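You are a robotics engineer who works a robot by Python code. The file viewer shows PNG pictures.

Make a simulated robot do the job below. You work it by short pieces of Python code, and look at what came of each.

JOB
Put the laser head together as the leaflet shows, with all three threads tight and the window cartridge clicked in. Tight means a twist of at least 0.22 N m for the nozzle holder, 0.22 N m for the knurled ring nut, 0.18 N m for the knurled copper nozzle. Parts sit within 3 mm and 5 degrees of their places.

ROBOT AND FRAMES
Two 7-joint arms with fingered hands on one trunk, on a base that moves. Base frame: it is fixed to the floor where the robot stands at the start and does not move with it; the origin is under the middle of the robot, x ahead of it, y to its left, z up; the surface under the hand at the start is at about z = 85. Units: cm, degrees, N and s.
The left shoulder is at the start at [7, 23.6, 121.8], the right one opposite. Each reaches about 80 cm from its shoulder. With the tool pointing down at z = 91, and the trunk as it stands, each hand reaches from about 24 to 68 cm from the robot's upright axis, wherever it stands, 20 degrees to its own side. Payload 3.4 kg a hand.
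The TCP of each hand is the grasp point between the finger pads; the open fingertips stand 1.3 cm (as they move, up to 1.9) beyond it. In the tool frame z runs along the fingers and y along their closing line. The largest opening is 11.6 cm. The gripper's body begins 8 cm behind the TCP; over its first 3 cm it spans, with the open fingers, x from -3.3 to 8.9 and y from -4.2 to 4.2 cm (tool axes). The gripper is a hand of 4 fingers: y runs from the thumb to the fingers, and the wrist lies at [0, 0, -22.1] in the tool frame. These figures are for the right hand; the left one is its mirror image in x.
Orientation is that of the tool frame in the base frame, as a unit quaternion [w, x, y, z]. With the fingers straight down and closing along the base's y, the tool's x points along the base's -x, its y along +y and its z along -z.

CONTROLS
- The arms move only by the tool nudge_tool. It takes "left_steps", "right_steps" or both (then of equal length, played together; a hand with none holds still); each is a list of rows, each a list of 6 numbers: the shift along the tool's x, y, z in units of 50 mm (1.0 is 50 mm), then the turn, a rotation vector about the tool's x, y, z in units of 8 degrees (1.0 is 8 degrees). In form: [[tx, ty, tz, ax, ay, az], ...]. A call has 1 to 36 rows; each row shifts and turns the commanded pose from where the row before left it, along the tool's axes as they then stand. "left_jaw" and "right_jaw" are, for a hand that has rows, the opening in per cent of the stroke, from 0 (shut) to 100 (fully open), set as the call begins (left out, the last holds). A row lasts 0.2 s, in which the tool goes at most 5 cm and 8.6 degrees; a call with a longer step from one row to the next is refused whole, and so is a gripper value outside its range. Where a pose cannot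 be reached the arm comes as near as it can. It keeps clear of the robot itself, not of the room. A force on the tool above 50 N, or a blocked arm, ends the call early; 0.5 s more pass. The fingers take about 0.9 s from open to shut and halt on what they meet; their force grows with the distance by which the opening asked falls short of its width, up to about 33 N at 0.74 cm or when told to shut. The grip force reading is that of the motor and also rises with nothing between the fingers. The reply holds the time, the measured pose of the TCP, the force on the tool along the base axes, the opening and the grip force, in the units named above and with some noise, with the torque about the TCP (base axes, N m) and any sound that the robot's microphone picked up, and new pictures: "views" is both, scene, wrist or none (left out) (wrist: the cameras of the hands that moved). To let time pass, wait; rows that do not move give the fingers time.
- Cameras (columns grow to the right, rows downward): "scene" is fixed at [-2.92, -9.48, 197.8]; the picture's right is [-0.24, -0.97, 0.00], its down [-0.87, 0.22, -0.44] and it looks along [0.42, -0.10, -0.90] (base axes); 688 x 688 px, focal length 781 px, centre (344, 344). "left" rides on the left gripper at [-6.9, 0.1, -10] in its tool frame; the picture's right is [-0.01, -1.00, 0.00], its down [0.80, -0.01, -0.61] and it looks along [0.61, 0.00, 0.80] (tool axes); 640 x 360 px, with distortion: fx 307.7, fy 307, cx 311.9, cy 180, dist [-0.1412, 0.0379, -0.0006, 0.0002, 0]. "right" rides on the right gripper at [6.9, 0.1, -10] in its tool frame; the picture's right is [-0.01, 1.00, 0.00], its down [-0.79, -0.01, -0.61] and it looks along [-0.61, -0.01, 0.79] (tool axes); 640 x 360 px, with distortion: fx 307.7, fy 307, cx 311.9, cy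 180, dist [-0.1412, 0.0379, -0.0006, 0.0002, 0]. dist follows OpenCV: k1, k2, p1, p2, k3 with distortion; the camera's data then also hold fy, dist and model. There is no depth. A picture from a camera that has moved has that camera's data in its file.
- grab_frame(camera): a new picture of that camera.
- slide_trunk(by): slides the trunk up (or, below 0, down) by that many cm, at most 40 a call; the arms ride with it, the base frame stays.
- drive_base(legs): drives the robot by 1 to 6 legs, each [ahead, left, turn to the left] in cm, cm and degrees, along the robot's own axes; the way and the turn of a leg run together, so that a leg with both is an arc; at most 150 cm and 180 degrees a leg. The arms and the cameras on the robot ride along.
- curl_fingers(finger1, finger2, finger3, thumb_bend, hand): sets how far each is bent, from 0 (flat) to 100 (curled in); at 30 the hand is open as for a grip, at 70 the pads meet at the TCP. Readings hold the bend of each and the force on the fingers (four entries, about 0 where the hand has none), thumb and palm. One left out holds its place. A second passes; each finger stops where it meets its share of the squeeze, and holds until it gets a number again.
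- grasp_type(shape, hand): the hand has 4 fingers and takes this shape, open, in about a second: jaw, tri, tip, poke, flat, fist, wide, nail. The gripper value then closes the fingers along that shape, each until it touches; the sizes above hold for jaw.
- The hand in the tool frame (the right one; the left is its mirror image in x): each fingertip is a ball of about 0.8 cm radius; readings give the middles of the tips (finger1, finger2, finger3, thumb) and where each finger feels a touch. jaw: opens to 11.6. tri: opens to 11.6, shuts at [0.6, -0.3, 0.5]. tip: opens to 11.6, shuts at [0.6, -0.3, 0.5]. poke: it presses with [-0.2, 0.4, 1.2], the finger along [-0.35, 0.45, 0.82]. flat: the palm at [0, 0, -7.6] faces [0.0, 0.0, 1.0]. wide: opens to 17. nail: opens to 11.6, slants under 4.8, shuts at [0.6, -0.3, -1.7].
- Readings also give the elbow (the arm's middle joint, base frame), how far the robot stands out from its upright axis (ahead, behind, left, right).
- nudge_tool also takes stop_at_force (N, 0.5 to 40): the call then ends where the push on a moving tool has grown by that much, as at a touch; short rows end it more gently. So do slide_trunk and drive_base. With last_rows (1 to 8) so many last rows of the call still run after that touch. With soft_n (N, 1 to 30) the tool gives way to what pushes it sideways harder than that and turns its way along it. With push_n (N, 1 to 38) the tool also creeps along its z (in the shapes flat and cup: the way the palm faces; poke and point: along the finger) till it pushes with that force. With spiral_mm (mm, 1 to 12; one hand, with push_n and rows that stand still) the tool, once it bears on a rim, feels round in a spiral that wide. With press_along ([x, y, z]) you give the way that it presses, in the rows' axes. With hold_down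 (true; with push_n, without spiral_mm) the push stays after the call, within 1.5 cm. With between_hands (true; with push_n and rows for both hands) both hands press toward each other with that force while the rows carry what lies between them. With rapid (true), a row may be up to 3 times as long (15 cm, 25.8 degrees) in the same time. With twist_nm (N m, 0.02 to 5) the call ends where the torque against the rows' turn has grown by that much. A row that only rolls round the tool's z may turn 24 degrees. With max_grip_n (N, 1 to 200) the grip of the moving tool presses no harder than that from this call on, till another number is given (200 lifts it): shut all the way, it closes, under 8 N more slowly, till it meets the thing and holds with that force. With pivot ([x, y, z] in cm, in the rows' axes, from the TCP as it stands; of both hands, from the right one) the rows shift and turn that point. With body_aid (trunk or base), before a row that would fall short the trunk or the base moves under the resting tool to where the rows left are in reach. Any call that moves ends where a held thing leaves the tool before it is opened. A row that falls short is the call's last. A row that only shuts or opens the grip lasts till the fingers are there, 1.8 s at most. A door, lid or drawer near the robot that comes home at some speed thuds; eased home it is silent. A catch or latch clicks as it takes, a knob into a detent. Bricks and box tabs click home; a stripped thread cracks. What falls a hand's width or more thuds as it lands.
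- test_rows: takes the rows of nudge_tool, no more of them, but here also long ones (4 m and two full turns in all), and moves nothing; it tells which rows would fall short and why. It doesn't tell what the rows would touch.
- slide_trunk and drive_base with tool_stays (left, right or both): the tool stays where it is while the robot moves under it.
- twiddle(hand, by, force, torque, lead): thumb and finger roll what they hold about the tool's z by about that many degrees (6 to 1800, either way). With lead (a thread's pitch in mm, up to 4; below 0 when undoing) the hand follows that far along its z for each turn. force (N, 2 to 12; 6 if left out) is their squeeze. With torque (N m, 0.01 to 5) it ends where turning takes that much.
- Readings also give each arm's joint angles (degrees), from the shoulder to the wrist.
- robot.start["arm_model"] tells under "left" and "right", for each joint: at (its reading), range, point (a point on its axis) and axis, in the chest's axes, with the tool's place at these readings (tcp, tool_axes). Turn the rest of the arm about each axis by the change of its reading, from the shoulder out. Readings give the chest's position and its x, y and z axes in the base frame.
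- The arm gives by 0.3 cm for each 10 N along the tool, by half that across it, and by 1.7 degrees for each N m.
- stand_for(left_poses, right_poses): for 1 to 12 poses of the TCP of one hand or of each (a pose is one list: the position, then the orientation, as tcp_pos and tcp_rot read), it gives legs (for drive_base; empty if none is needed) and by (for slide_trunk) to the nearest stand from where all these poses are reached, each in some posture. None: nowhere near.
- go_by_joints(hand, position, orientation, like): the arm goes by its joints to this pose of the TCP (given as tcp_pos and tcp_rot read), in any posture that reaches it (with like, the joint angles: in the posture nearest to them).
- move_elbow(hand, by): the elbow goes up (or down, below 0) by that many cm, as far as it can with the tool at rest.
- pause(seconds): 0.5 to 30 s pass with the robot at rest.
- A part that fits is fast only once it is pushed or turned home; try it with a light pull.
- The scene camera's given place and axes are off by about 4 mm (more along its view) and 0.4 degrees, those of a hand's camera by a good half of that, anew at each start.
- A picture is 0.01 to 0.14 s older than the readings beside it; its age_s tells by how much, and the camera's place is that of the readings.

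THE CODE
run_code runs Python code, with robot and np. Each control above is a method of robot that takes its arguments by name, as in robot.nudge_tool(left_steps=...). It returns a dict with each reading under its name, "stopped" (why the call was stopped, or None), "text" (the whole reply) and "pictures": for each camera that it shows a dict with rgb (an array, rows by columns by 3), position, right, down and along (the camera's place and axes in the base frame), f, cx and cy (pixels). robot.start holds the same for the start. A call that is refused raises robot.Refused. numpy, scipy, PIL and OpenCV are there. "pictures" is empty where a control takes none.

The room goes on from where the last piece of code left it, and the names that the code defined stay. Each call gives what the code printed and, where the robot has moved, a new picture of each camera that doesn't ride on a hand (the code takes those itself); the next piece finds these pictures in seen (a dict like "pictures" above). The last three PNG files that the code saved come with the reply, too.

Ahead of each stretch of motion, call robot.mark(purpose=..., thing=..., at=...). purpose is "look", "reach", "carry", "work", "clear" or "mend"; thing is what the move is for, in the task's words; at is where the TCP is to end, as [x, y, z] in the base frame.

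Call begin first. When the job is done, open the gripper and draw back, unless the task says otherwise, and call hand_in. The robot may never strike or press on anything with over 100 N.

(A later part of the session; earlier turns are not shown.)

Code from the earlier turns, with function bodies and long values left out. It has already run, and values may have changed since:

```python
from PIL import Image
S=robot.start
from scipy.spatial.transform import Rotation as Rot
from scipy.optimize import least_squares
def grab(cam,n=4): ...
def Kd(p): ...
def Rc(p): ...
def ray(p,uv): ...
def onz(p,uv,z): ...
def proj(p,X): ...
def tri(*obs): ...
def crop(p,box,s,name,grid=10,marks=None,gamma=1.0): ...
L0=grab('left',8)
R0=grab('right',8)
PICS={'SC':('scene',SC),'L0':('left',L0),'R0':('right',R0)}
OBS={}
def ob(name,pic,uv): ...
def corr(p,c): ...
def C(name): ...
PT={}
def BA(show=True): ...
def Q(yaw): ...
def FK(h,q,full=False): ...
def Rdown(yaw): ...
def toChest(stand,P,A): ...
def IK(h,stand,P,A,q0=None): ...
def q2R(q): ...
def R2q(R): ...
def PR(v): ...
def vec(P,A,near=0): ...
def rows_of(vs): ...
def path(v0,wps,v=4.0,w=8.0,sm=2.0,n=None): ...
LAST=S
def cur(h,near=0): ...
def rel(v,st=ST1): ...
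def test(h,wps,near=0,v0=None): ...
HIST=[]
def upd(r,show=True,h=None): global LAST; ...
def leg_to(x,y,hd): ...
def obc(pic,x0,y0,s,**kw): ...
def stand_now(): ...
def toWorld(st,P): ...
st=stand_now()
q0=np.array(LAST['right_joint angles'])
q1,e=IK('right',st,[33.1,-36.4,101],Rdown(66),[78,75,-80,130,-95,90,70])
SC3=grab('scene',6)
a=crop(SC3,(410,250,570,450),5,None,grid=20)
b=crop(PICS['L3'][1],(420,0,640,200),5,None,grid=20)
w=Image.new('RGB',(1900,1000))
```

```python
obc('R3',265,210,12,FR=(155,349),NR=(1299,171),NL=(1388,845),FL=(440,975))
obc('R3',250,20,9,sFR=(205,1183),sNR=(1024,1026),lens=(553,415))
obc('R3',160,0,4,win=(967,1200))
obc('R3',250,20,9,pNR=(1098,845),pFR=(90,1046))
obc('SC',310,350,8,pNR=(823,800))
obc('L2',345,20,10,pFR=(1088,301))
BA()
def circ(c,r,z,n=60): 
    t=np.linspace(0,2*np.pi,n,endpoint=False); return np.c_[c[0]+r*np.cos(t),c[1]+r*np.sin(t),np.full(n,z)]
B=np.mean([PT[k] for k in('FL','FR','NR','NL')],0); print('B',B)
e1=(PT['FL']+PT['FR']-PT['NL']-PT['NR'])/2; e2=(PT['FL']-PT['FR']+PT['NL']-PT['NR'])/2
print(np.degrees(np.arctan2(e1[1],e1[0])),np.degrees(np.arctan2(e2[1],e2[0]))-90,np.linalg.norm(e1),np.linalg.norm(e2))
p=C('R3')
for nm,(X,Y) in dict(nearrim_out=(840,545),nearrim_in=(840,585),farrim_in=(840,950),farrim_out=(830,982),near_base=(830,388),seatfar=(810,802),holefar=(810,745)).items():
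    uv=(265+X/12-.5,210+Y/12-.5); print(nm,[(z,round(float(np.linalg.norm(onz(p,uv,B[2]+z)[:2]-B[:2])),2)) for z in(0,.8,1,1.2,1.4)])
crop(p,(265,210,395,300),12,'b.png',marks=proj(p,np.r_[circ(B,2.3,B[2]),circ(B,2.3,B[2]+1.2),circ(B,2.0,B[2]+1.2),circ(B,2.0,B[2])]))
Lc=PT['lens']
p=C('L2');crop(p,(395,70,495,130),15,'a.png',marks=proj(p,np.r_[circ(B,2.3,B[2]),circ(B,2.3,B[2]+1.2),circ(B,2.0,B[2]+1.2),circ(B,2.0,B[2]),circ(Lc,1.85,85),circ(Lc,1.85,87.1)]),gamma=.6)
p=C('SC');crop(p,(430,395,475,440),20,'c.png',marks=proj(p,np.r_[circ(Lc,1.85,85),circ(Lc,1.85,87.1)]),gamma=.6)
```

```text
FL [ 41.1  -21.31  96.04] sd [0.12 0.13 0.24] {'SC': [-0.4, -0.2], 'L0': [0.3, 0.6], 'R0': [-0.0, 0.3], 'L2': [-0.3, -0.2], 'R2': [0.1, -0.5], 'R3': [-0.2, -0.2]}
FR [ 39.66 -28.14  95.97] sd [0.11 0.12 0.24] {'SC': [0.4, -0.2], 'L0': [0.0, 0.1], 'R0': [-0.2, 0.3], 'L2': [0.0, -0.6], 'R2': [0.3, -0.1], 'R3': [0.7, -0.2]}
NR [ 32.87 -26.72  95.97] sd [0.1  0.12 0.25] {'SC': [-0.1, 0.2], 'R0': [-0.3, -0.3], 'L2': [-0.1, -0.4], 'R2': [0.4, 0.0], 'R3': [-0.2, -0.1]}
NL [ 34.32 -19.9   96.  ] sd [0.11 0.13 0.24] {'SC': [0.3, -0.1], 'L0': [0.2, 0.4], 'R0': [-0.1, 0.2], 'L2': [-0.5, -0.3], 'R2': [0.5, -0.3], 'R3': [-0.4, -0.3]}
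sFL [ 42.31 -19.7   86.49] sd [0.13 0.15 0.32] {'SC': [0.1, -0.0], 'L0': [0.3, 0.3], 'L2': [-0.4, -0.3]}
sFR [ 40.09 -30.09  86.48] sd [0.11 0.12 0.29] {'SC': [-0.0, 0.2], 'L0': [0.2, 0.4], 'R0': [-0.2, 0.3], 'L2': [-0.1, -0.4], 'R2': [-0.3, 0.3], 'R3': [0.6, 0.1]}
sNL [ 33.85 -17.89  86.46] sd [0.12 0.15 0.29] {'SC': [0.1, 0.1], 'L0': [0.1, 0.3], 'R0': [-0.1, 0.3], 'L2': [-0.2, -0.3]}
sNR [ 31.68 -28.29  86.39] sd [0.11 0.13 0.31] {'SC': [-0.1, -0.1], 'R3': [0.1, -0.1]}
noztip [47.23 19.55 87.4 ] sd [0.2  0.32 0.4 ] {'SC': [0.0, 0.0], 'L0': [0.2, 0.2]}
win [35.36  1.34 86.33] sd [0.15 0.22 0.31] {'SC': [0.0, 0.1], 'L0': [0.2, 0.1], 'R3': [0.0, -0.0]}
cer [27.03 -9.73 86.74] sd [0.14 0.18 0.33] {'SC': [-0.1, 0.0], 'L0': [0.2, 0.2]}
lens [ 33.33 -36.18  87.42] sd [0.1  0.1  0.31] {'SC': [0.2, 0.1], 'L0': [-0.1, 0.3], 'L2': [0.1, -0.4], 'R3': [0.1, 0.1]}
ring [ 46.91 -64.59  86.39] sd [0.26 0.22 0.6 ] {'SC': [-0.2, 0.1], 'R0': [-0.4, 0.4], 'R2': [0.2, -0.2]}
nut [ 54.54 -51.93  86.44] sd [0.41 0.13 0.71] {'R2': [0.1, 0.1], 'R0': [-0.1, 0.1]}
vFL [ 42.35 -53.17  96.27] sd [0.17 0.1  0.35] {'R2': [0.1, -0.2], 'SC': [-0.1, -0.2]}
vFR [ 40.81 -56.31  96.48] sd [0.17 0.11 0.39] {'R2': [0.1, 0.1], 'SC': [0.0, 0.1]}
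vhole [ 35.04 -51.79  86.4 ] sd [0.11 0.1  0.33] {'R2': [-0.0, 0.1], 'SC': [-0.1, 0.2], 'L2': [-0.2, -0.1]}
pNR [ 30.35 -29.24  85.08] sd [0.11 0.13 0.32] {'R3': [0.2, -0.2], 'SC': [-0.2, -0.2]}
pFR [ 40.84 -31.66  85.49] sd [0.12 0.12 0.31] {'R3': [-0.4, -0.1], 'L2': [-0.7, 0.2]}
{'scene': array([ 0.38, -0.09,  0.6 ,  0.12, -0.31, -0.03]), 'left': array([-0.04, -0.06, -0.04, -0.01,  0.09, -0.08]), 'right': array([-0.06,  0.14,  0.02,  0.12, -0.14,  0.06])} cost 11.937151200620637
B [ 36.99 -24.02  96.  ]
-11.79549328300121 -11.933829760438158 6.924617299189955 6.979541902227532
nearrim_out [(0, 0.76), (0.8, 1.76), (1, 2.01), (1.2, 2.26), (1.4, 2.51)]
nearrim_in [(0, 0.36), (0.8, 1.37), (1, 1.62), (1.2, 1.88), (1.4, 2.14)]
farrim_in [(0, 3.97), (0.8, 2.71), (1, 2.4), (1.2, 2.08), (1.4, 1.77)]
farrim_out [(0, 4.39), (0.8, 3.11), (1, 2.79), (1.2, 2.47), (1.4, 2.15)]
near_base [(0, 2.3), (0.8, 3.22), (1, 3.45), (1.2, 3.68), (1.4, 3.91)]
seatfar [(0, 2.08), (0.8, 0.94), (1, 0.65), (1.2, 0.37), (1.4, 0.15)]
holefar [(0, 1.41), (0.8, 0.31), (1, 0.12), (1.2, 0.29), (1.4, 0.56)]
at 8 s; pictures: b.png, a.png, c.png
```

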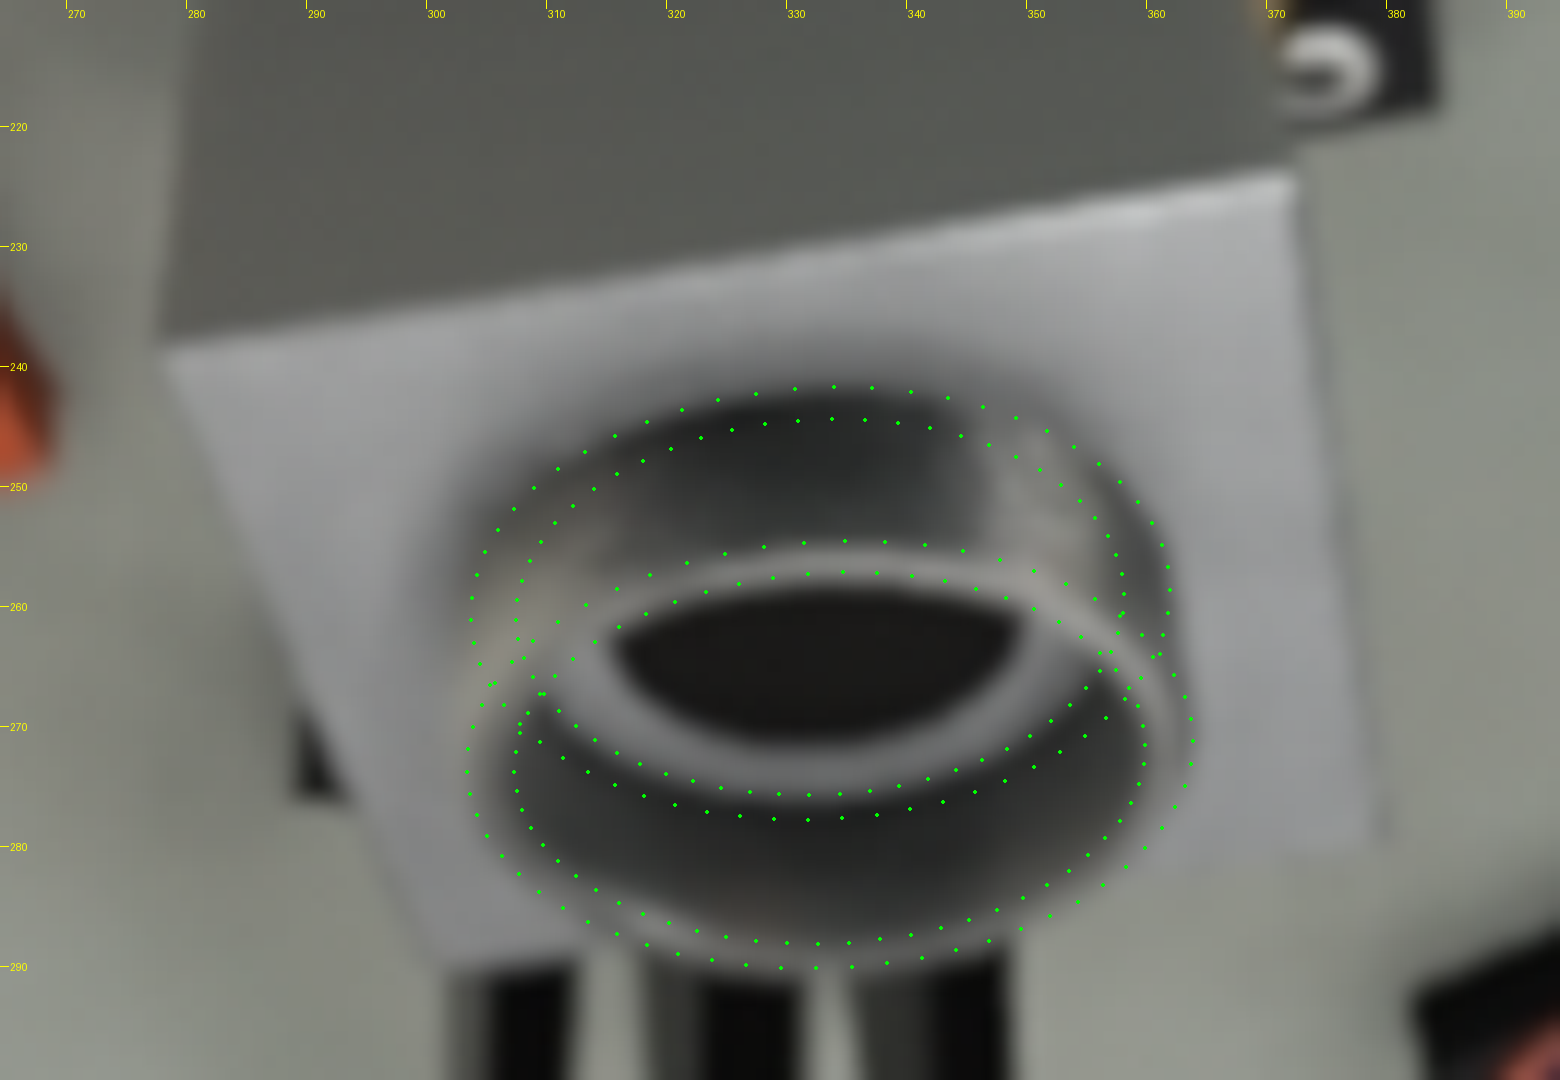

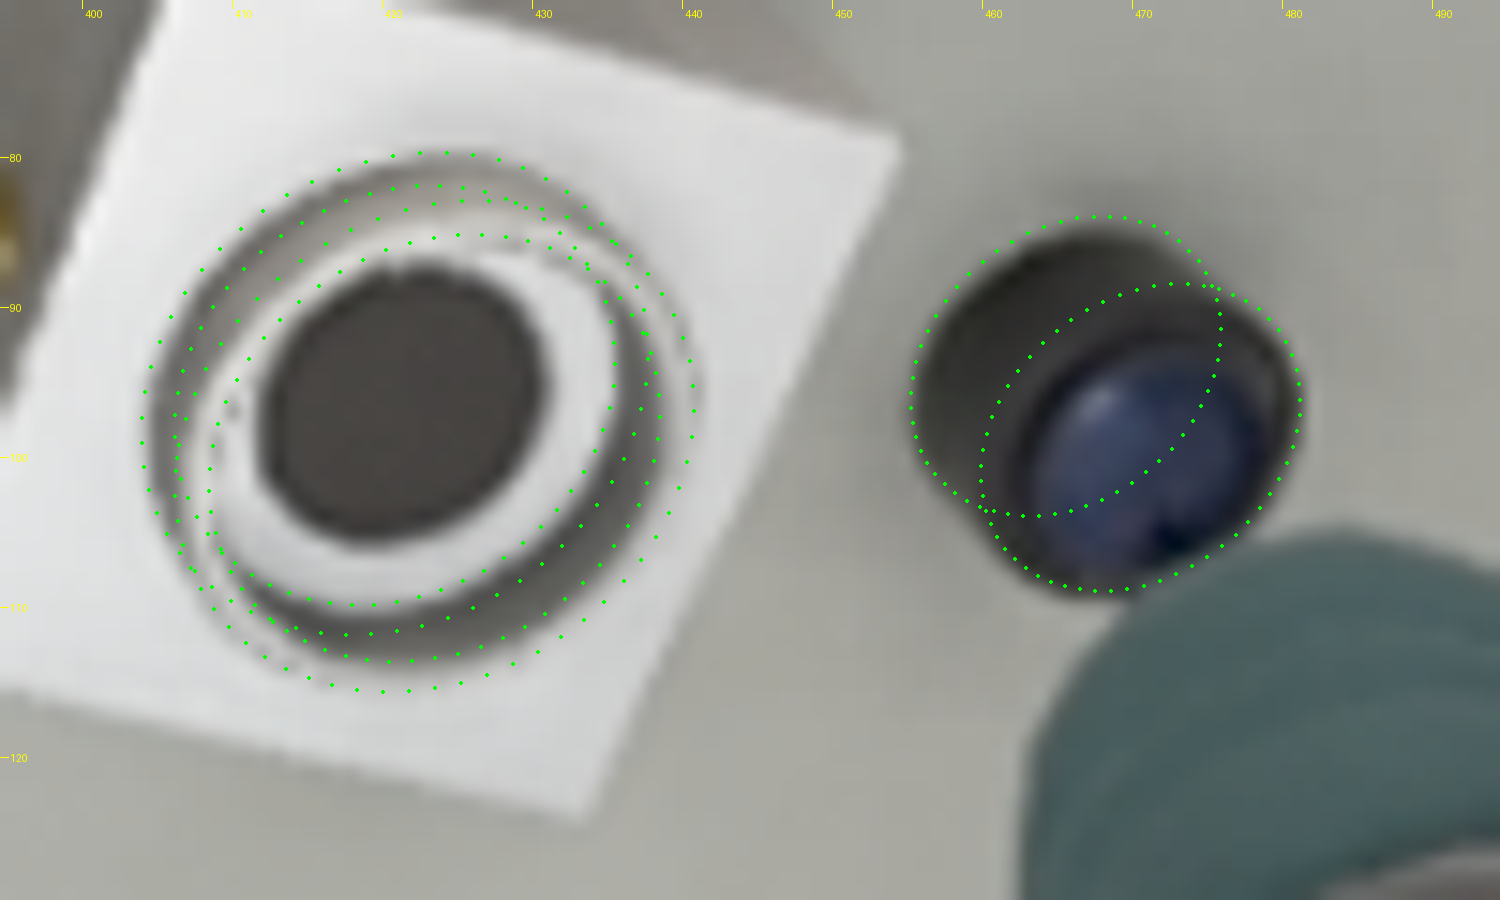

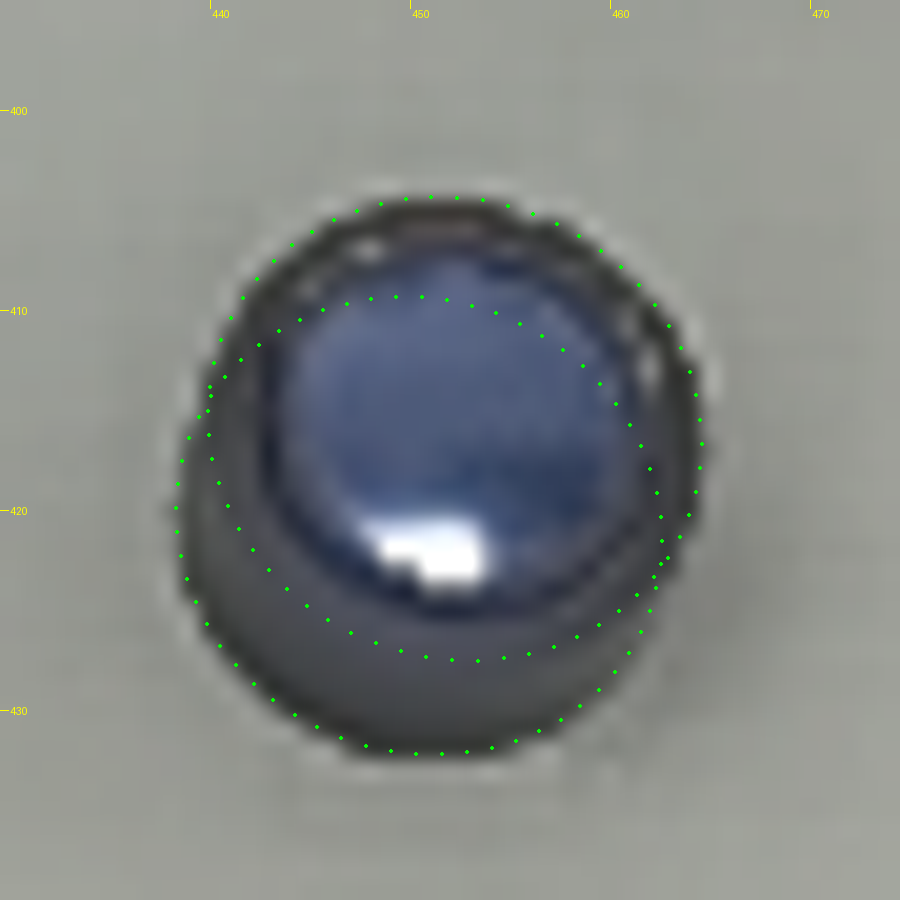

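```python
CMD={}
def move(h,wps,jaw=None,v=4.0,w=8.0,sm=2.0,n=None,hold=0,show=True,start=None,**kw):
    v0=np.array(start if start is not None else CMD[h],float)
    V=path(v0,wps,v,w,sm,n); rows=rows_of(V)+[[0.]*6]*hold
    a={h+'_steps':rows}
    if jaw is not None: a[h+'_jaw']=float(np.clip(jaw/11.6*100,0,100))
    r=robot.nudge_tool(**a,**kw); upd(r,show,h)
    CMD[h]=V[-1].copy() if (r['stopped'] is None and 'push_n' not in kw and 'soft_n' not in kw) else cur(h,V[-1][3])
    print('rows',len(rows),'cmd',CMD[h],'meas',cur(h,V[-1][3]))
    return r
CMD['right']=np.array([33.1,-36.4,101,66,0,0])
robot.mark(purpose='reach',thing='lens',at=[33.3,-36.2,87.6])
r=move('right',[[33.33,-36.18,87.7,66]],jaw=4.4,v=3.0)
PICS['R4']=('right',grab('right',6))
crop(PICS['R4'][1],(160,40,480,320),4,'a.png',grid=20,gamma=.7)
```

```text
clock: 10.0
right_tcp_pos: [33.2, -36.19, 87.63]
right_tcp_rot: [0.001, -0.544, 0.839, 0.001]
right_ft_force: [0.0, -0.2, 0.0]
right_moment: [0.01, 0.06, 0.03]
right_finger_gap: 4.23
right_grip_force: 0.1
right_shape: jaw
right_bend: [56.0, 56.0, 56.0, 54.0]
right_finger forces: [0.0, 0.0, 0.0, 0.0, 0.0, 0.0]
right_fingertips: [[1.92, 2.88, 0.37], [-1.86, 2.76, 0.42], [-1.89, -2.84, 0.45], [1.91, -2.93, 0.49]]
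right_joint angles: [58.9, 77.5, -82.5, 129.7, -110.2, 76.8, 78.2]
right_elbow: [13.69, -58.12, 117.96]
right joints allow a turn about the tool's z of: [90.0, -250.0]
robot x, y, heading: [-0.86, -8.45, 0.3]
stops so far: 1
rows 7 cmd [ 33.33 -36.18  87.7   66.     0.     0.  ] meas [ 33.2  -36.19  87.63  65.92   0.16  -0.03]
at 10 s; pictures: scene, a.png
```

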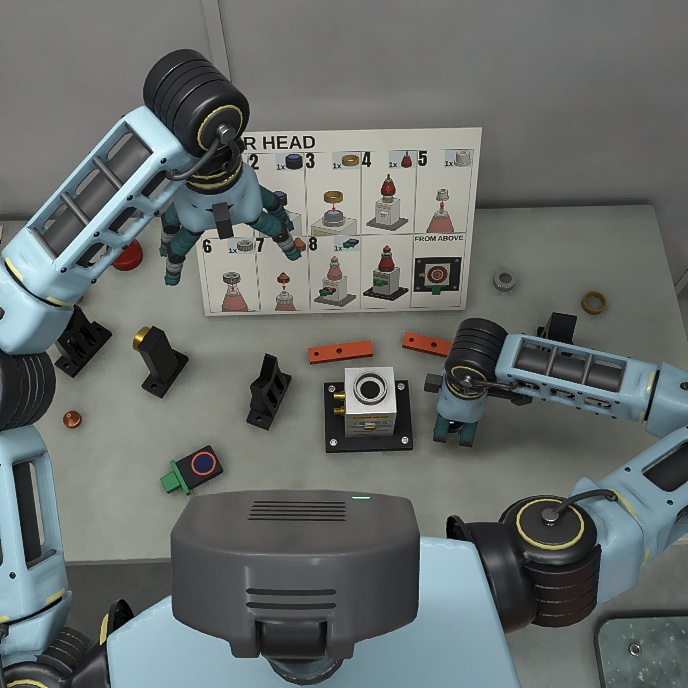

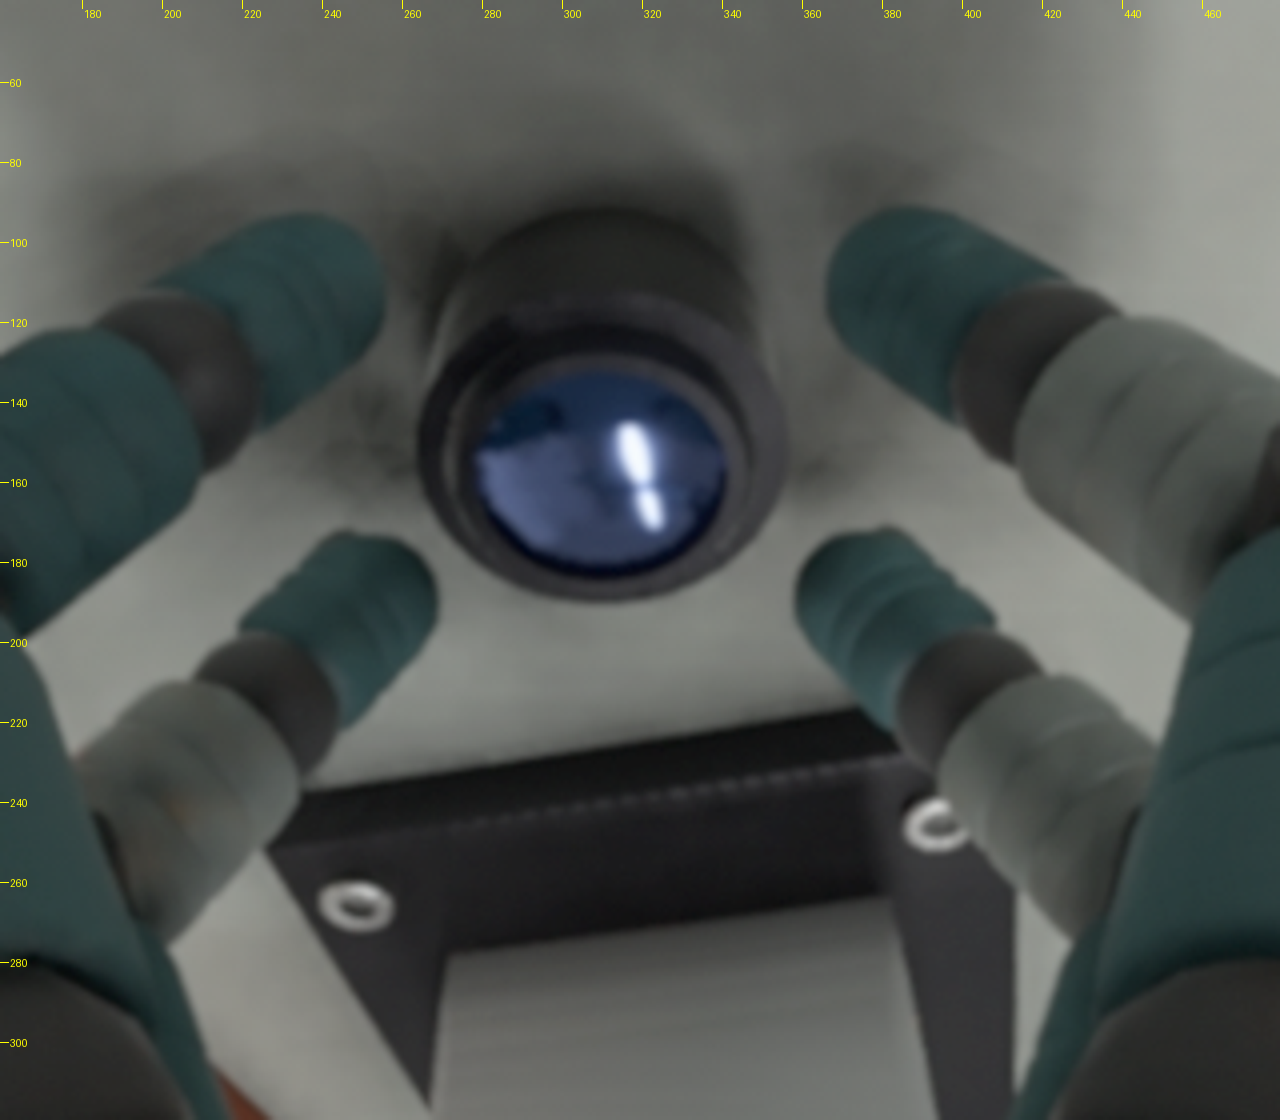

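```python
obc('R4',160,40,4,sFR=(357,906),sNR=(938,826))
BA(False)
def cylfit(obs,x0,fix={}):
    # obs: list of (picname,uv,level) ; params: x,y and r_<level>, z_<level>
    keys=[k for k in x0 if k not in fix]
    def f(x):
        d=dict(zip(keys,x));d.update(fix);r=[]
        for pn,uv,lv in obs:
            p=C(pn) if isinstance(pn,str) else pn
            rr=d.get('r'+lv,d.get('r')); X=onz(p,uv,d['z'+lv]); dist=np.linalg.norm(X-p['position'])
            r.append((np.hypot(X[0]-d['x'],X[1]-d['y'])-rr)*p['f']/dist)
        return r
    s=least_squares(f,[x0[k] for k in keys]); sd=np.sqrt(np.diag(np.linalg.pinv(s.jac.T@s.jac)))*.5
    d=dict(zip(keys,s.x));print({k:(round(float(v),2),round(float(e),2)) for (k,v),e in zip(d.items(),sd)},'res',np.round(s.fun,1)); d.update(fix); return d
def pts(pic,x0,y0,s,lv,*XY): return [(pic,(x0+X/s-.5,y0+Y/s-.5),lv) for X,Y in XY]
o=pts('R4',160,40,4,'t',(418,455),(789,455),(600,603),(605,292),(470,555),(735,558))+pts('R4',160,40,4,'b',(605,207),(500,243),(705,240))
o+=pts('R3',250,20,9,'t',(337,410),(775,410),(555,611))+pts('R3',250,20,9,'b',(555,128))
o+=pts('L2',395,70,15,'t',(1301,400),(1090,602))+pts('L2',395,70,15,'b',(912,410),(1090,226))
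d=cylfit(o,dict(x=33.3,y=-36.2,r=1.85,zt=87.3,zb=85))
B=np.mean([PT[k] for k in('FL','FR','NR','NL')],0); print('B',B,PT['sFR'],PT['pNR'])
p=C('R4');tips=np.array(LAST['right_fingertips']);A=q2R(LAST['right_tcp_rot']);tw=tips@A.T+LAST['right_tcp_pos']
def ball(p,c,r=.8,n=24):
    v=c-p['position'];v/=np.linalg.norm(v);a=np.cross(v,[1,0,.3]);a/=np.linalg.norm(a);b=np.cross(v,a);t=np.linspace(0,2*np.pi,n,endpoint=False)
    return c+r*(np.outer(np.cos(t),a)+np.outer(np.sin(t),b))
crop(p,(200,70,420,230),7,'a.png',marks=proj(p,np.r_[circ([d['x'],d['y']],d['r'],d['zt']),circ([d['x'],d['y']],d['r'],d['zb']),np.concatenate([ball(p,c) for c in tw])]),gamma=.6)
for pn,i in(('R2',1),('R3',2),('R4',3)):
    hh=HIST[i];A=q2R(hh['right_tcp_rot']);print(A.T@(PICS[pn][1]['position']-np.array(hh['right_tcp_pos'])))
```

```text
{'scene': array([ 0.38, -0.08,  0.64,  0.09, -0.32, -0.02]), 'left': array([-0.03, -0.07, -0.04, -0.05,  0.08, -0.1 ]), 'right': array([-0.03,  0.17,  0.04,  0.11, -0.09,  0.1 ])} cost 13.71631872268982
{'x': (33.31, 0.02), 'y': (-36.21, 0.03), 'r': (1.9, 0.01), 'zt': (87.08, 0.05), 'zb': (84.98, 0.07)} res [ 0.3  0.  -0.3 -0.1 -0.  -0.1  0.5 -0.1 -0.  -0.2  0.2  0.6 -0.9 -0.1  0.2 -0.4 -0.6]
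B [ 37.02 -24.04  96.  ] [ 40.14 -30.12  86.46] [ 30.38 -29.26  85.09]
[  6.84   0.08 -10.  ]
[  6.92   0.07 -10.13]
[  6.97   0.01 -10.06]
at 10 s; pictures: a.png
```

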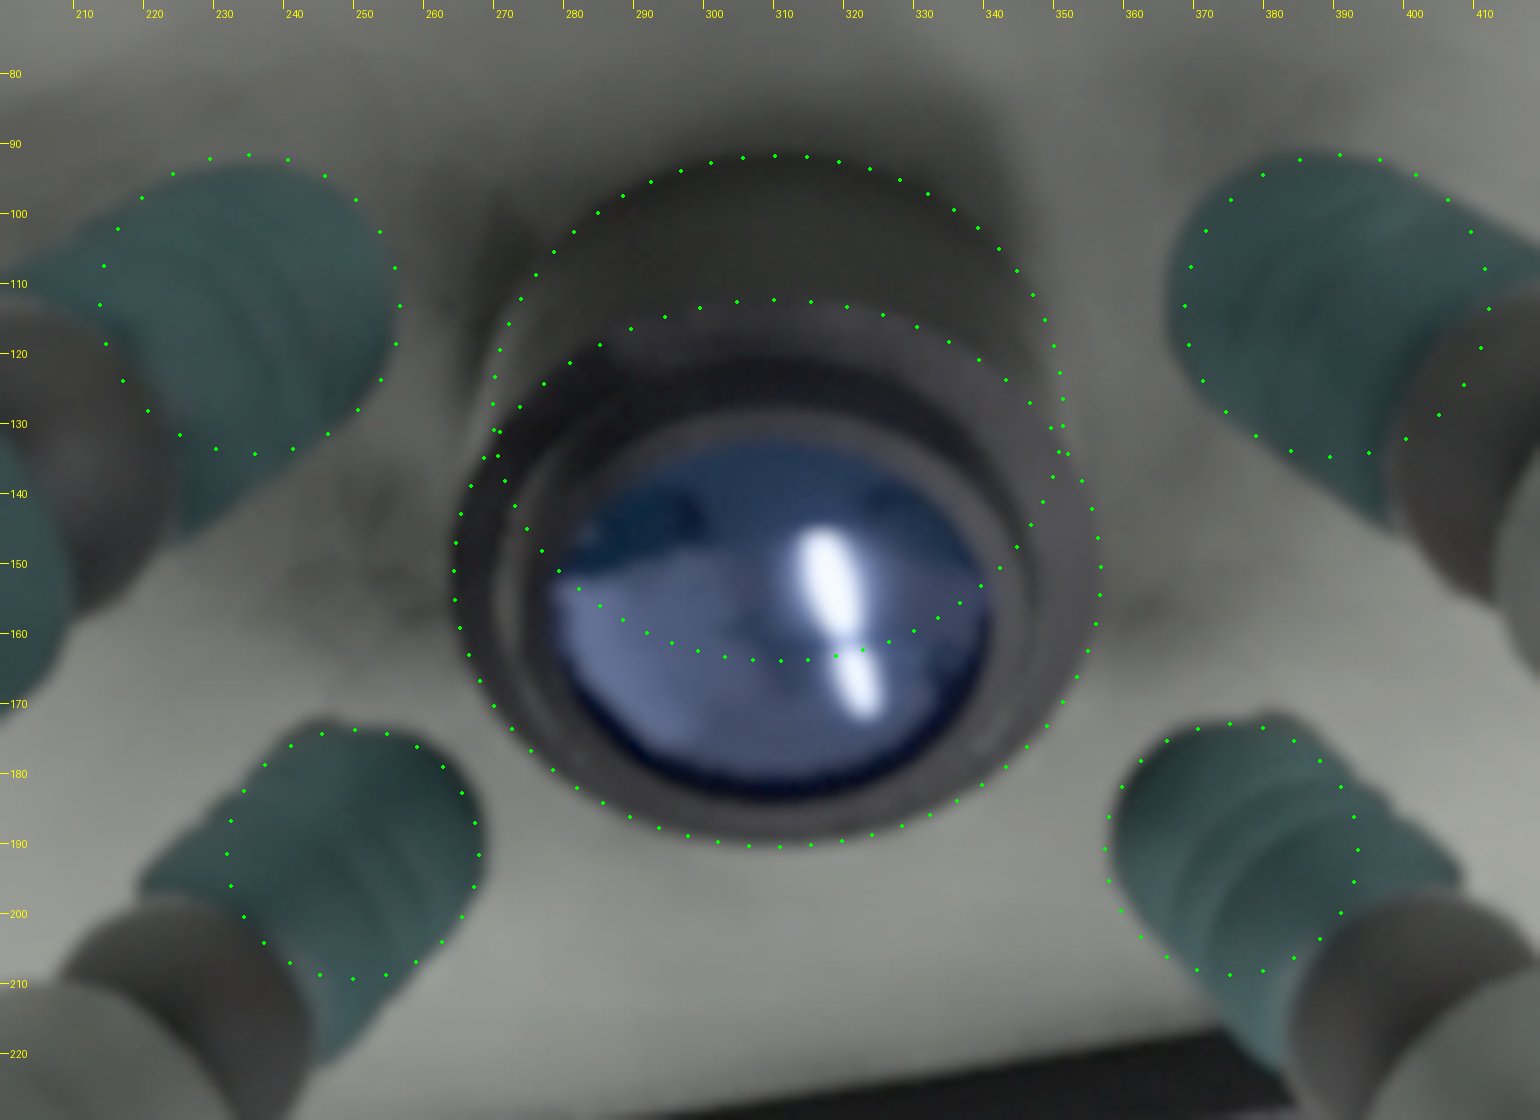

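```python
MNT={'right':np.array([6.9,.06,-10.02]),'left':np.array([-6.9,.06,-10.03])}
RM={'right':Rc(R0)@q2R(S['right_tcp_rot']),'left':Rc(L0)@q2R(S['left_tcp_rot'])}
for h in RM:
    RM[h]=Rot.from_matrix([Rc(PICS[h[0].upper()+n][1])@q2R(hh[h+'_tcp_rot']) for n,hh in ([('0',S),('1',HIST[0]),('2',HIST[1]),('3',HIST[2])]+([('4',HIST[3])] if h=='right' else []))]).mean().as_matrix()
def pose(h,near=0,p=None):
    p=p or robot.grab_frame(camera=h)['pictures'][h]
    A=Rc(p).T@RM[h]; return vec(np.array(p['position'])-A@MNT[h],A,near)
print('true',pose('right',66))
def grip(h,gap,f=None,n=1,show=True,**kw):
    a={h+'_steps':[[0.]*6]*n,h+'_jaw':float(np.clip(gap/11.6*100,0,100))}
    if f: a['max_grip_n']=f
    return upd(robot.nudge_tool(**a,**kw),show,h)
r=move('right',[[33.33,-36.2,87.22,66]],n=1,show=False)
r=grip('right',0,10)
print('true',pose('right',66))
PICS['R5']=('right',grab('right',6))
crop(PICS['R5'][1],(200,70,420,230),6,'a.png',grid=20,gamma=.6)
```

```text
true [ 33.21 -36.29  87.66  65.92   0.1    0.03]
rows 1 cmd [ 33.33 -36.2   87.22  66.     0.     0.  ] meas [ 33.36 -36.18  87.39  65.92   0.16  -0.03]
clock: 12.3
right_tcp_pos: [33.36, -36.18, 87.38]
right_tcp_rot: [0.001, -0.544, 0.839, 0.001]
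right_ft_force: [0.1, 0.1, 0.0]
right_mean force: [-0.09, 0.14, -0.04]
right_moment: [0.04, 0.0, 0.0]
right_finger_gap: 1.99
right_grip_force: 6.9
right_shape: jaw
right_bend: [65.0, 64.0, 64.0, 63.0]
right_finger forces: [5.4, 5.8, 6.2, 0.0, 3.8, 0.0]
right_fingertips: [[1.87, 1.51, 0.36], [-1.95, 1.6, 0.41], [-1.91, -1.77, 0.32], [1.85, -1.57, 0.46]]
right_touch: [[1.49, 1.23, 0.44], [-1.43, 1.29, 0.4], [-1.44, -1.3, 0.44], [1.41, -1.18, 0.42]]
right_joint angles: [58.5, 77.3, -82.7, 129.1, -110.6, 76.3, 78.0]
right_elbow: [13.61, -58.31, 117.52]
right joints allow a turn about the tool's z of: [90.0, -250.0]
robot x, y, heading: [-0.86, -8.45, 0.3]
stops so far: 1
true [ 33.41 -36.33  87.36  65.85   0.06   0.02]
at 12 s; pictures: scene, a.png
```

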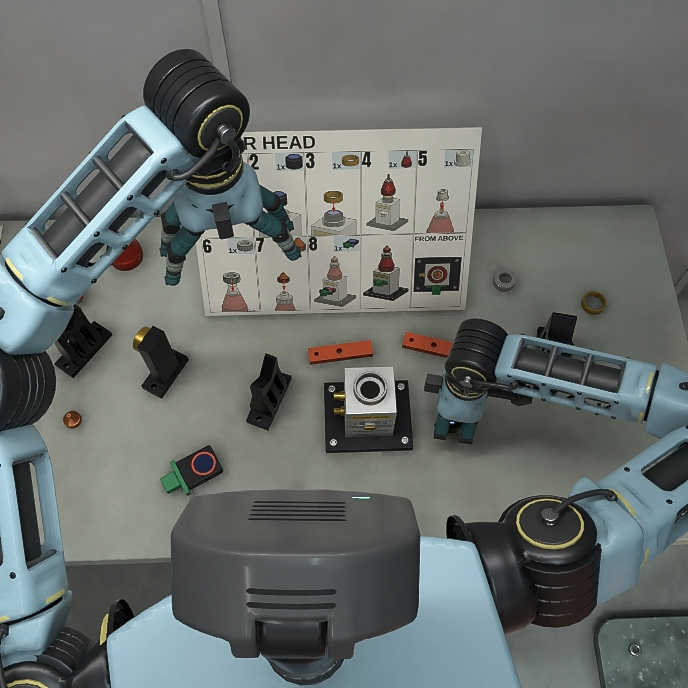

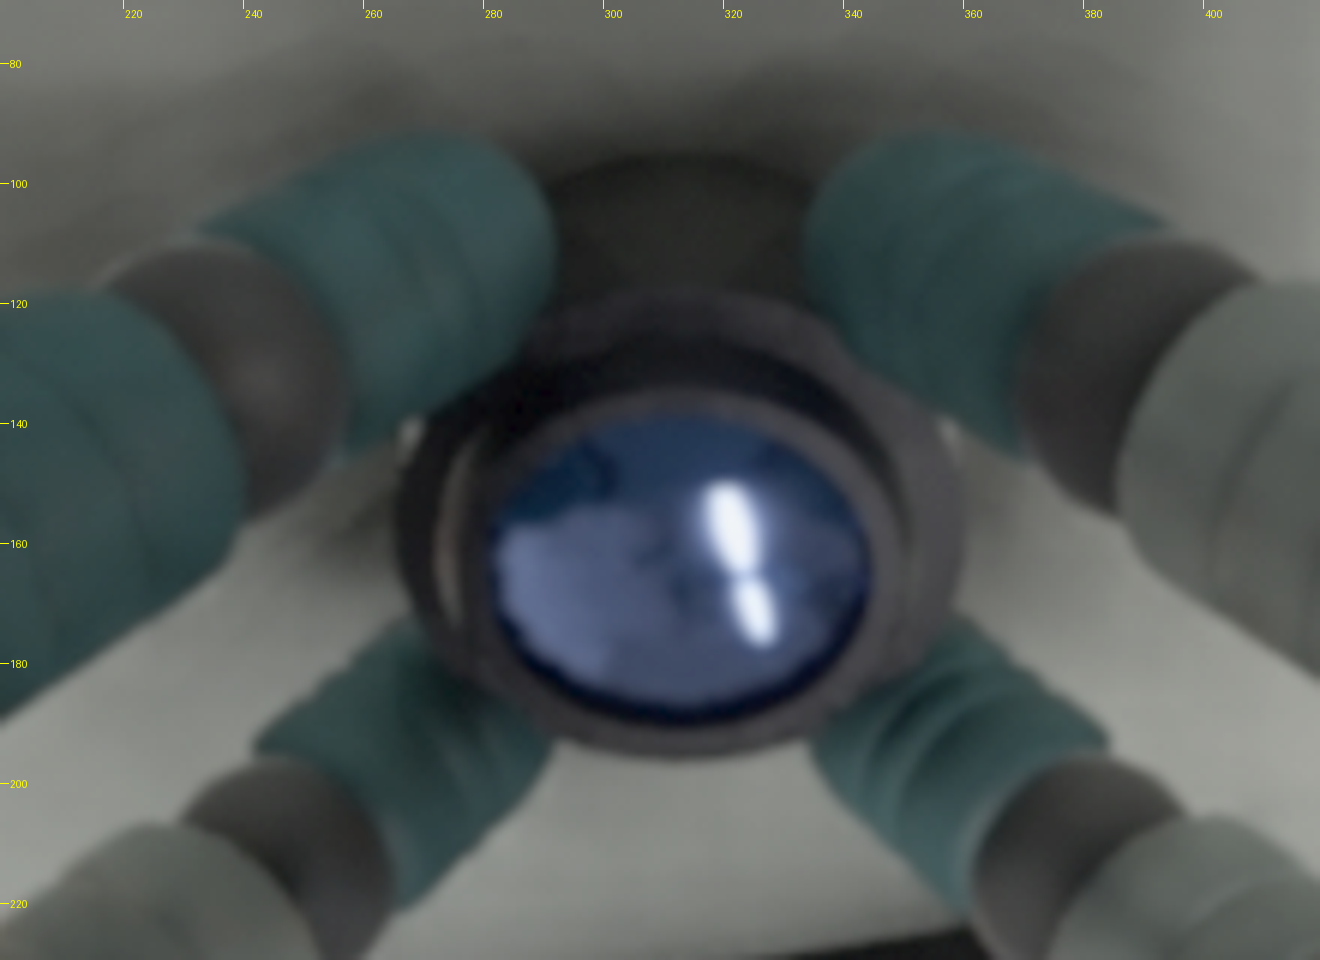

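```python
def pose2(h,near=0): return (pose(h,near)+cur(h,near))/2
robot.mark(purpose='carry',thing='lens',at=[37.0,-24.05,98.4])
r=move('right',[[33.4,-36.0,101.5,66],[37.02,-24.04,101.3,66],[37.02,-24.04,100.3,66]],v=[3,3,1],sm=2.5)
print('true',pose('right',66))
PICS['R6']=('right',grab('right',6));PICS['L6']=('left',grab('left',6))
crop(PICS['R6'][1],(190,20,440,230),6,'a.png',grid=20,gamma=.7)
crop(PICS['L6'][1],(370,50,490,170),10,'b.png',grid=20,gamma=.7)
```

```text
clock: 15.3
right_tcp_pos: [36.87, -24.14, 100.42]
right_tcp_rot: [0.001, -0.544, 0.839, 0.001]
right_ft_force: [-1.0, -0.6, -0.4]
right_moment: [-0.03, -0.04, -0.02]
right_finger_gap: 1.91
right_grip_force: 9.9
right_shape: jaw
right_bend: [66.0, 65.0, 64.0, 64.0]
right_finger forces: [9.4, 9.8, 10.7, 0.0, 9.1, 0.1]
right_fingertips: [[1.92, 1.42, 0.34], [-1.95, 1.6, 0.41], [-1.91, -1.62, 0.45], [1.92, -1.52, 0.24]]
right_touch: [[1.42, 1.26, 0.38], [-1.36, 1.29, 0.42], [-1.39, -1.3, 0.42], [1.37, -1.1, 0.31]]
right_joint angles: [76.4, 51.5, -74.4, 125.2, -94.2, 98.8, 96.4]
right_elbow: [24.83, -51.83, 118.39]
right joints allow a turn about the tool's z of: [70.0, -260.0]
robot x, y, heading: [-0.86, -8.45, 0.3]
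stops so far: 1
rows 13 cmd [ 37.02 -24.04 100.3   66.     0.     0.  ] meas [ 36.87 -24.14 100.42  65.92   0.16  -0.03]
true [ 37.   -24.23 100.46  65.9    0.02   0.02]
at 15 s; pictures: scene, a.png, b.png
```

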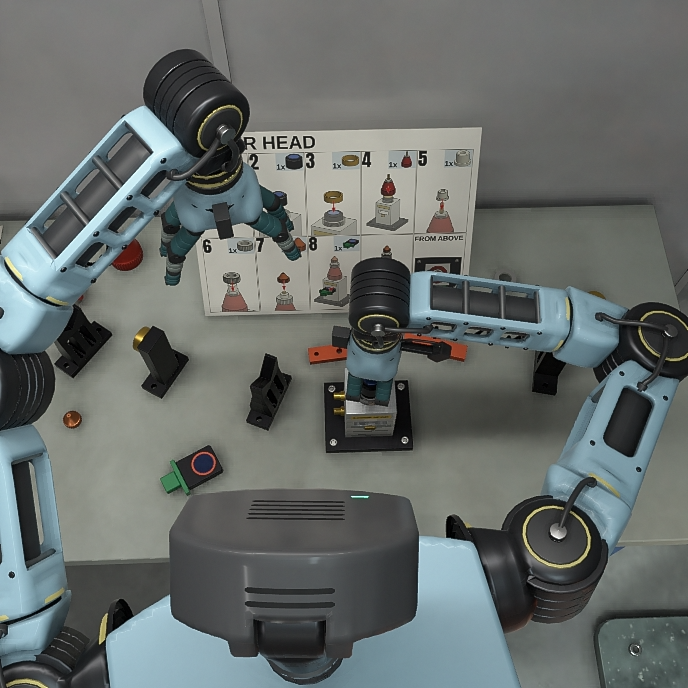

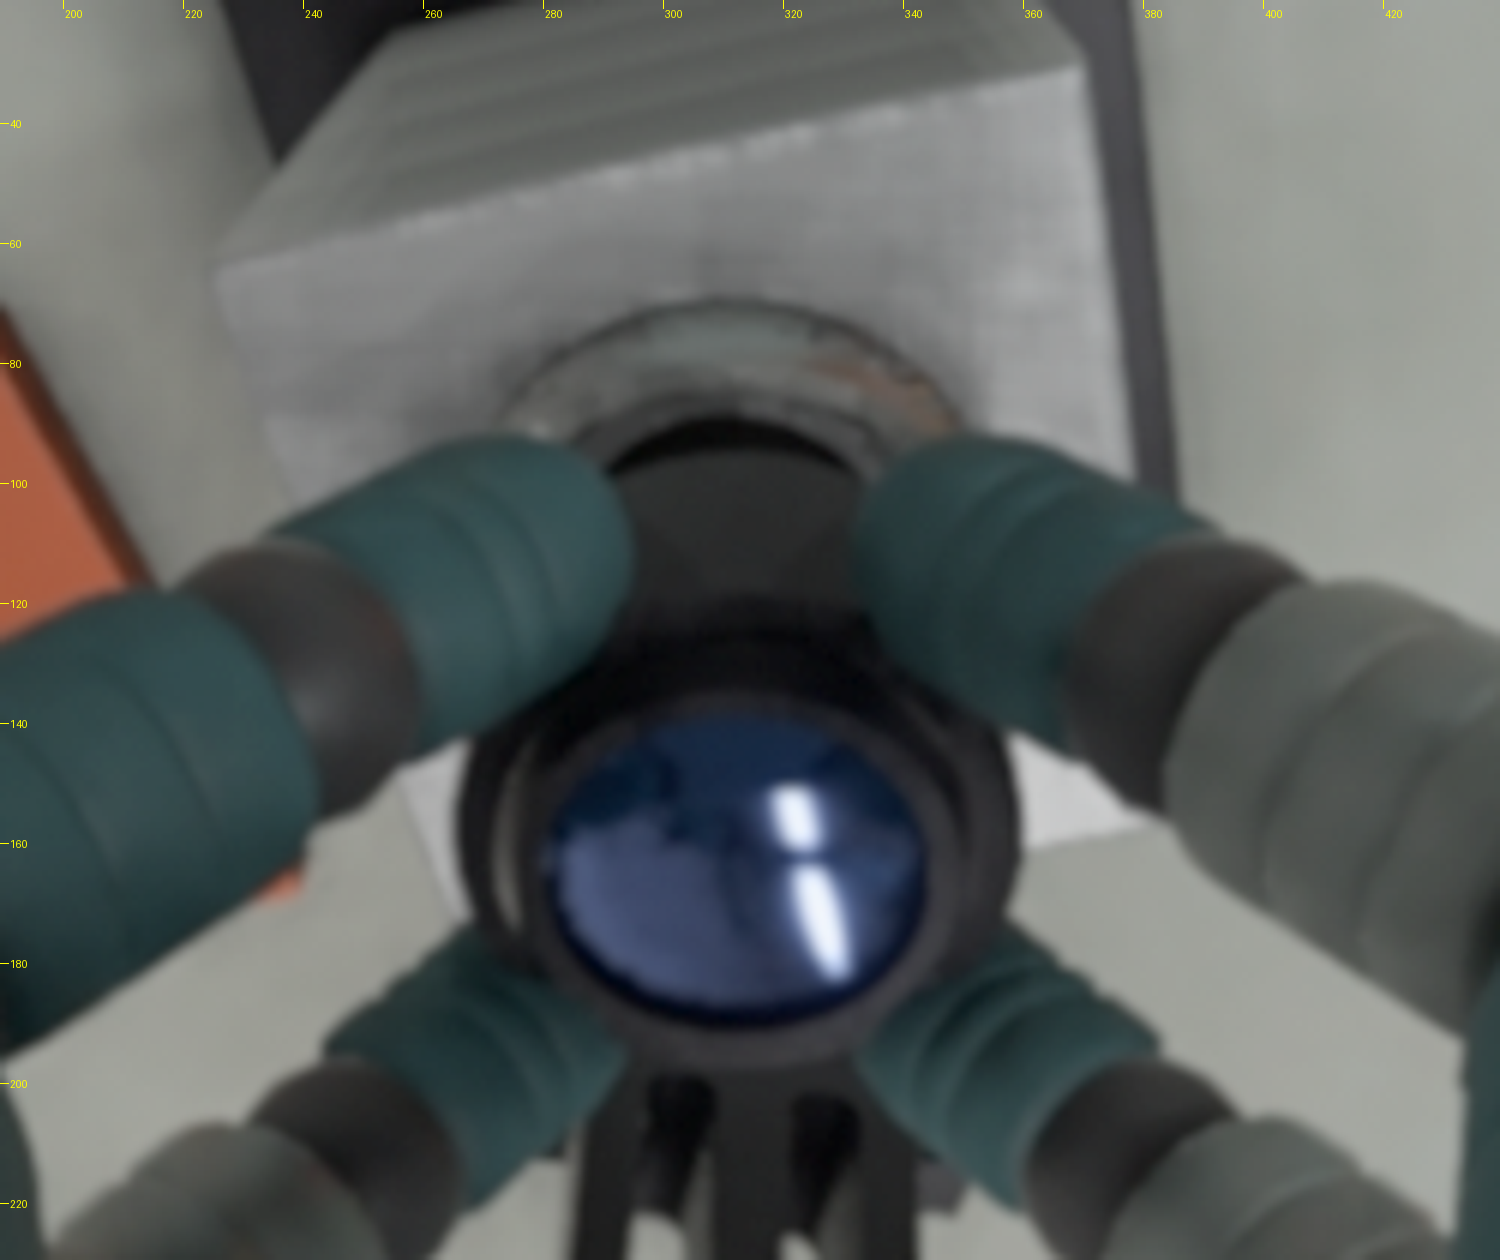

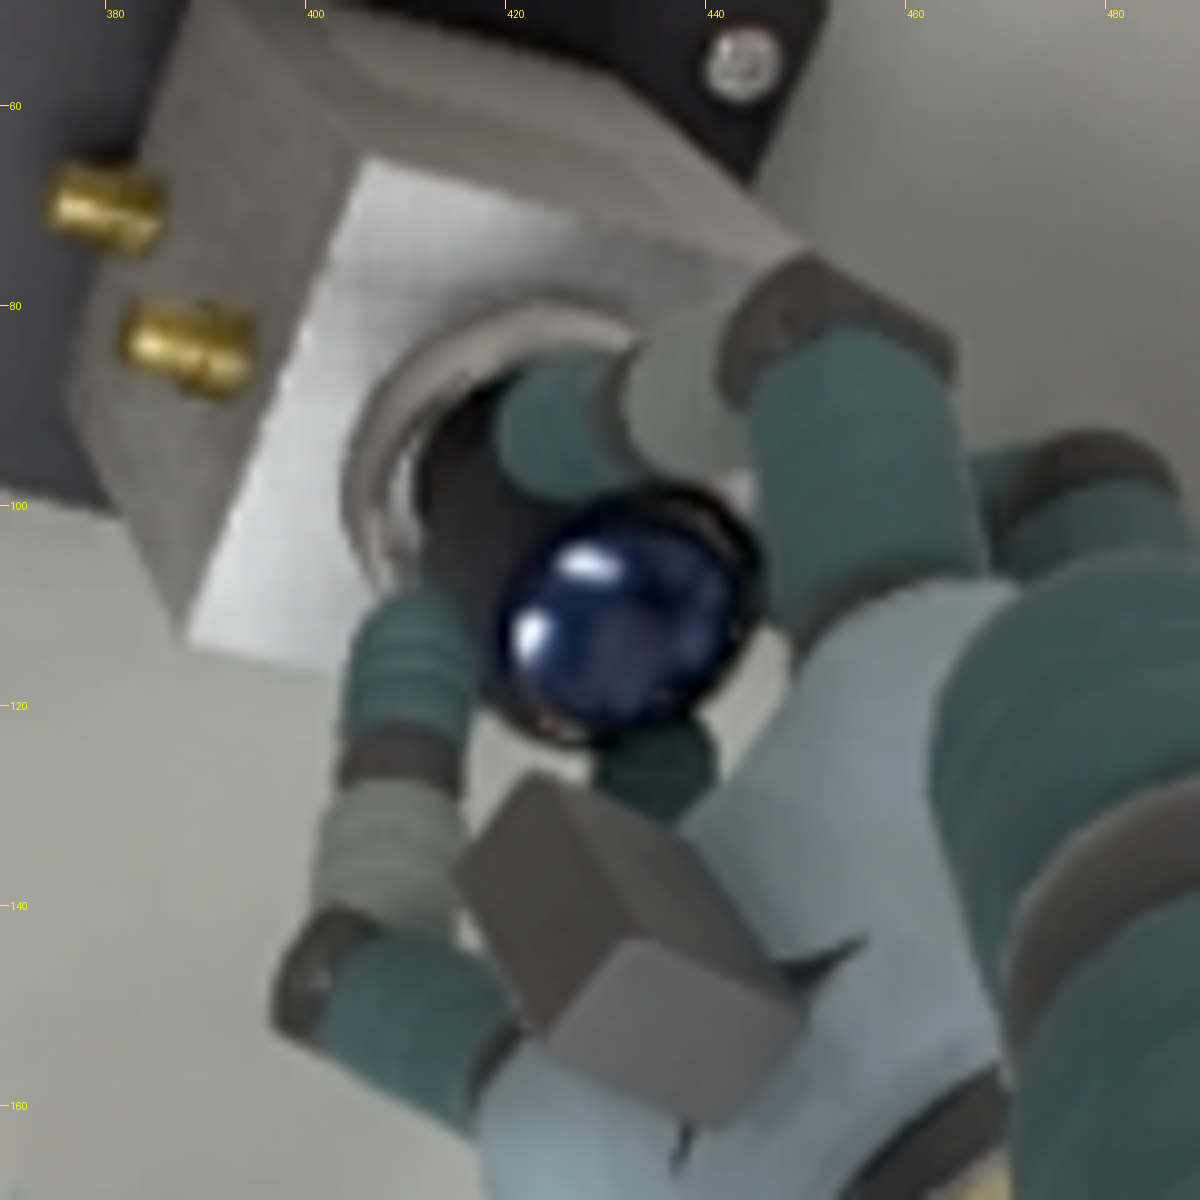

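```python
obc('R6',190,20,6,FR=(213,270),NR=(1086,65))
obc('L6',370,50,10,FL=(368,157),NL=(187,641),sFR=(742,66))
BA(False)
B=np.mean([PT[k] for k in('FL','FR','NR','NL')],0); print('B',B)
for k in('FR','NR'): print(k,PT[k],onz(C('R6'),OBS[k]['R6'],PT[k][2]))
for k in('FL','NL'): print(k,PT[k],onz(C('L6'),OBS[k]['L6'],PT[k][2]))
o=pts('R6',190,20,6,'t',(456,830),(1022,835),(740,1067))+pts('R6',190,20,6,'b',(738,448),(640,465),(830,465))
o+=pts('L6',370,50,10,'t',(765,570),(580,748),(735,680))+pts('L6',370,50,10,'b',(413,490),(490,380))
d=cylfit(o,dict(x=37,y=-24.2,zt=100.2,zb=98.1),fix=dict(r=1.9))
o=pts('R6',190,20,6,'b',(725,298),(560,350),(900,362),(505,410),(960,420))+pts('R6',190,20,6,'t',(725,395),(580,440),(885,447))+pts('R6',190,20,6,'i',(725,418),(605,470),(850,468))
o+=pts('L6',370,50,10,'b',(342,490),(550,300),(400,365))
d2=cylfit(o,dict(x=37,y=-24,zt=97.2,zb=96),fix=dict(r=2.3,ri=2.0,zi=97.2))
p=C('R6')
crop(p,(190,20,440,230),6,'a.png',grid=20,gamma=.7,marks=proj(p,np.r_[circ(B,2.3,B[2]),circ(B,2.3,B[2]+1.2),circ(B,2.0,B[2]+1.2),circ([d['x'],d['y']],1.9,d['zb']),circ([d['x'],d['y']],1.9,d['zt'])]))
```

```text
{'scene': array([ 0.38, -0.11,  0.7 ,  0.09, -0.33, -0.07]), 'left': array([-0.01, -0.08, -0.05, -0.07,  0.08, -0.15]), 'right': array([-0.03,  0.2 ,  0.06,  0.09, -0.05,  0.05])} cost 15.15181175473215
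B [ 37.05 -24.07  96.01]
FR [ 39.71 -28.19  95.99] [ 39.73 -28.21  95.99]
NR [ 32.95 -26.77  95.99] [ 32.97 -26.8   95.99]
FL [ 41.16 -21.36  96.04] [ 41.21 -21.35  96.04]
NL [ 34.4  -19.95  96.01] [ 34.42 -19.98  96.01]
{'x': (37.09, 0.01), 'y': (-24.02, 0.02), 'zt': (100.28, 0.03), 'zb': (97.78, 0.05)} res [-0.2  0.  -0.7 -0.4 -0.1 -0.5  0.5  1.   1.8  0.1  2.1]
{'x': (37.21, 0.01), 'y': (-23.93, 0.01), 'zt': (97.6, 0.05), 'zb': (95.3, 0.06)} res [ 0.9  1.4  0.2  1.1  1.3  1.  -0.5 -0.7  0.4 -3.1 -2.8 -1.4 -1.9 -3.8]
at 15 s; pictures: a.png
```

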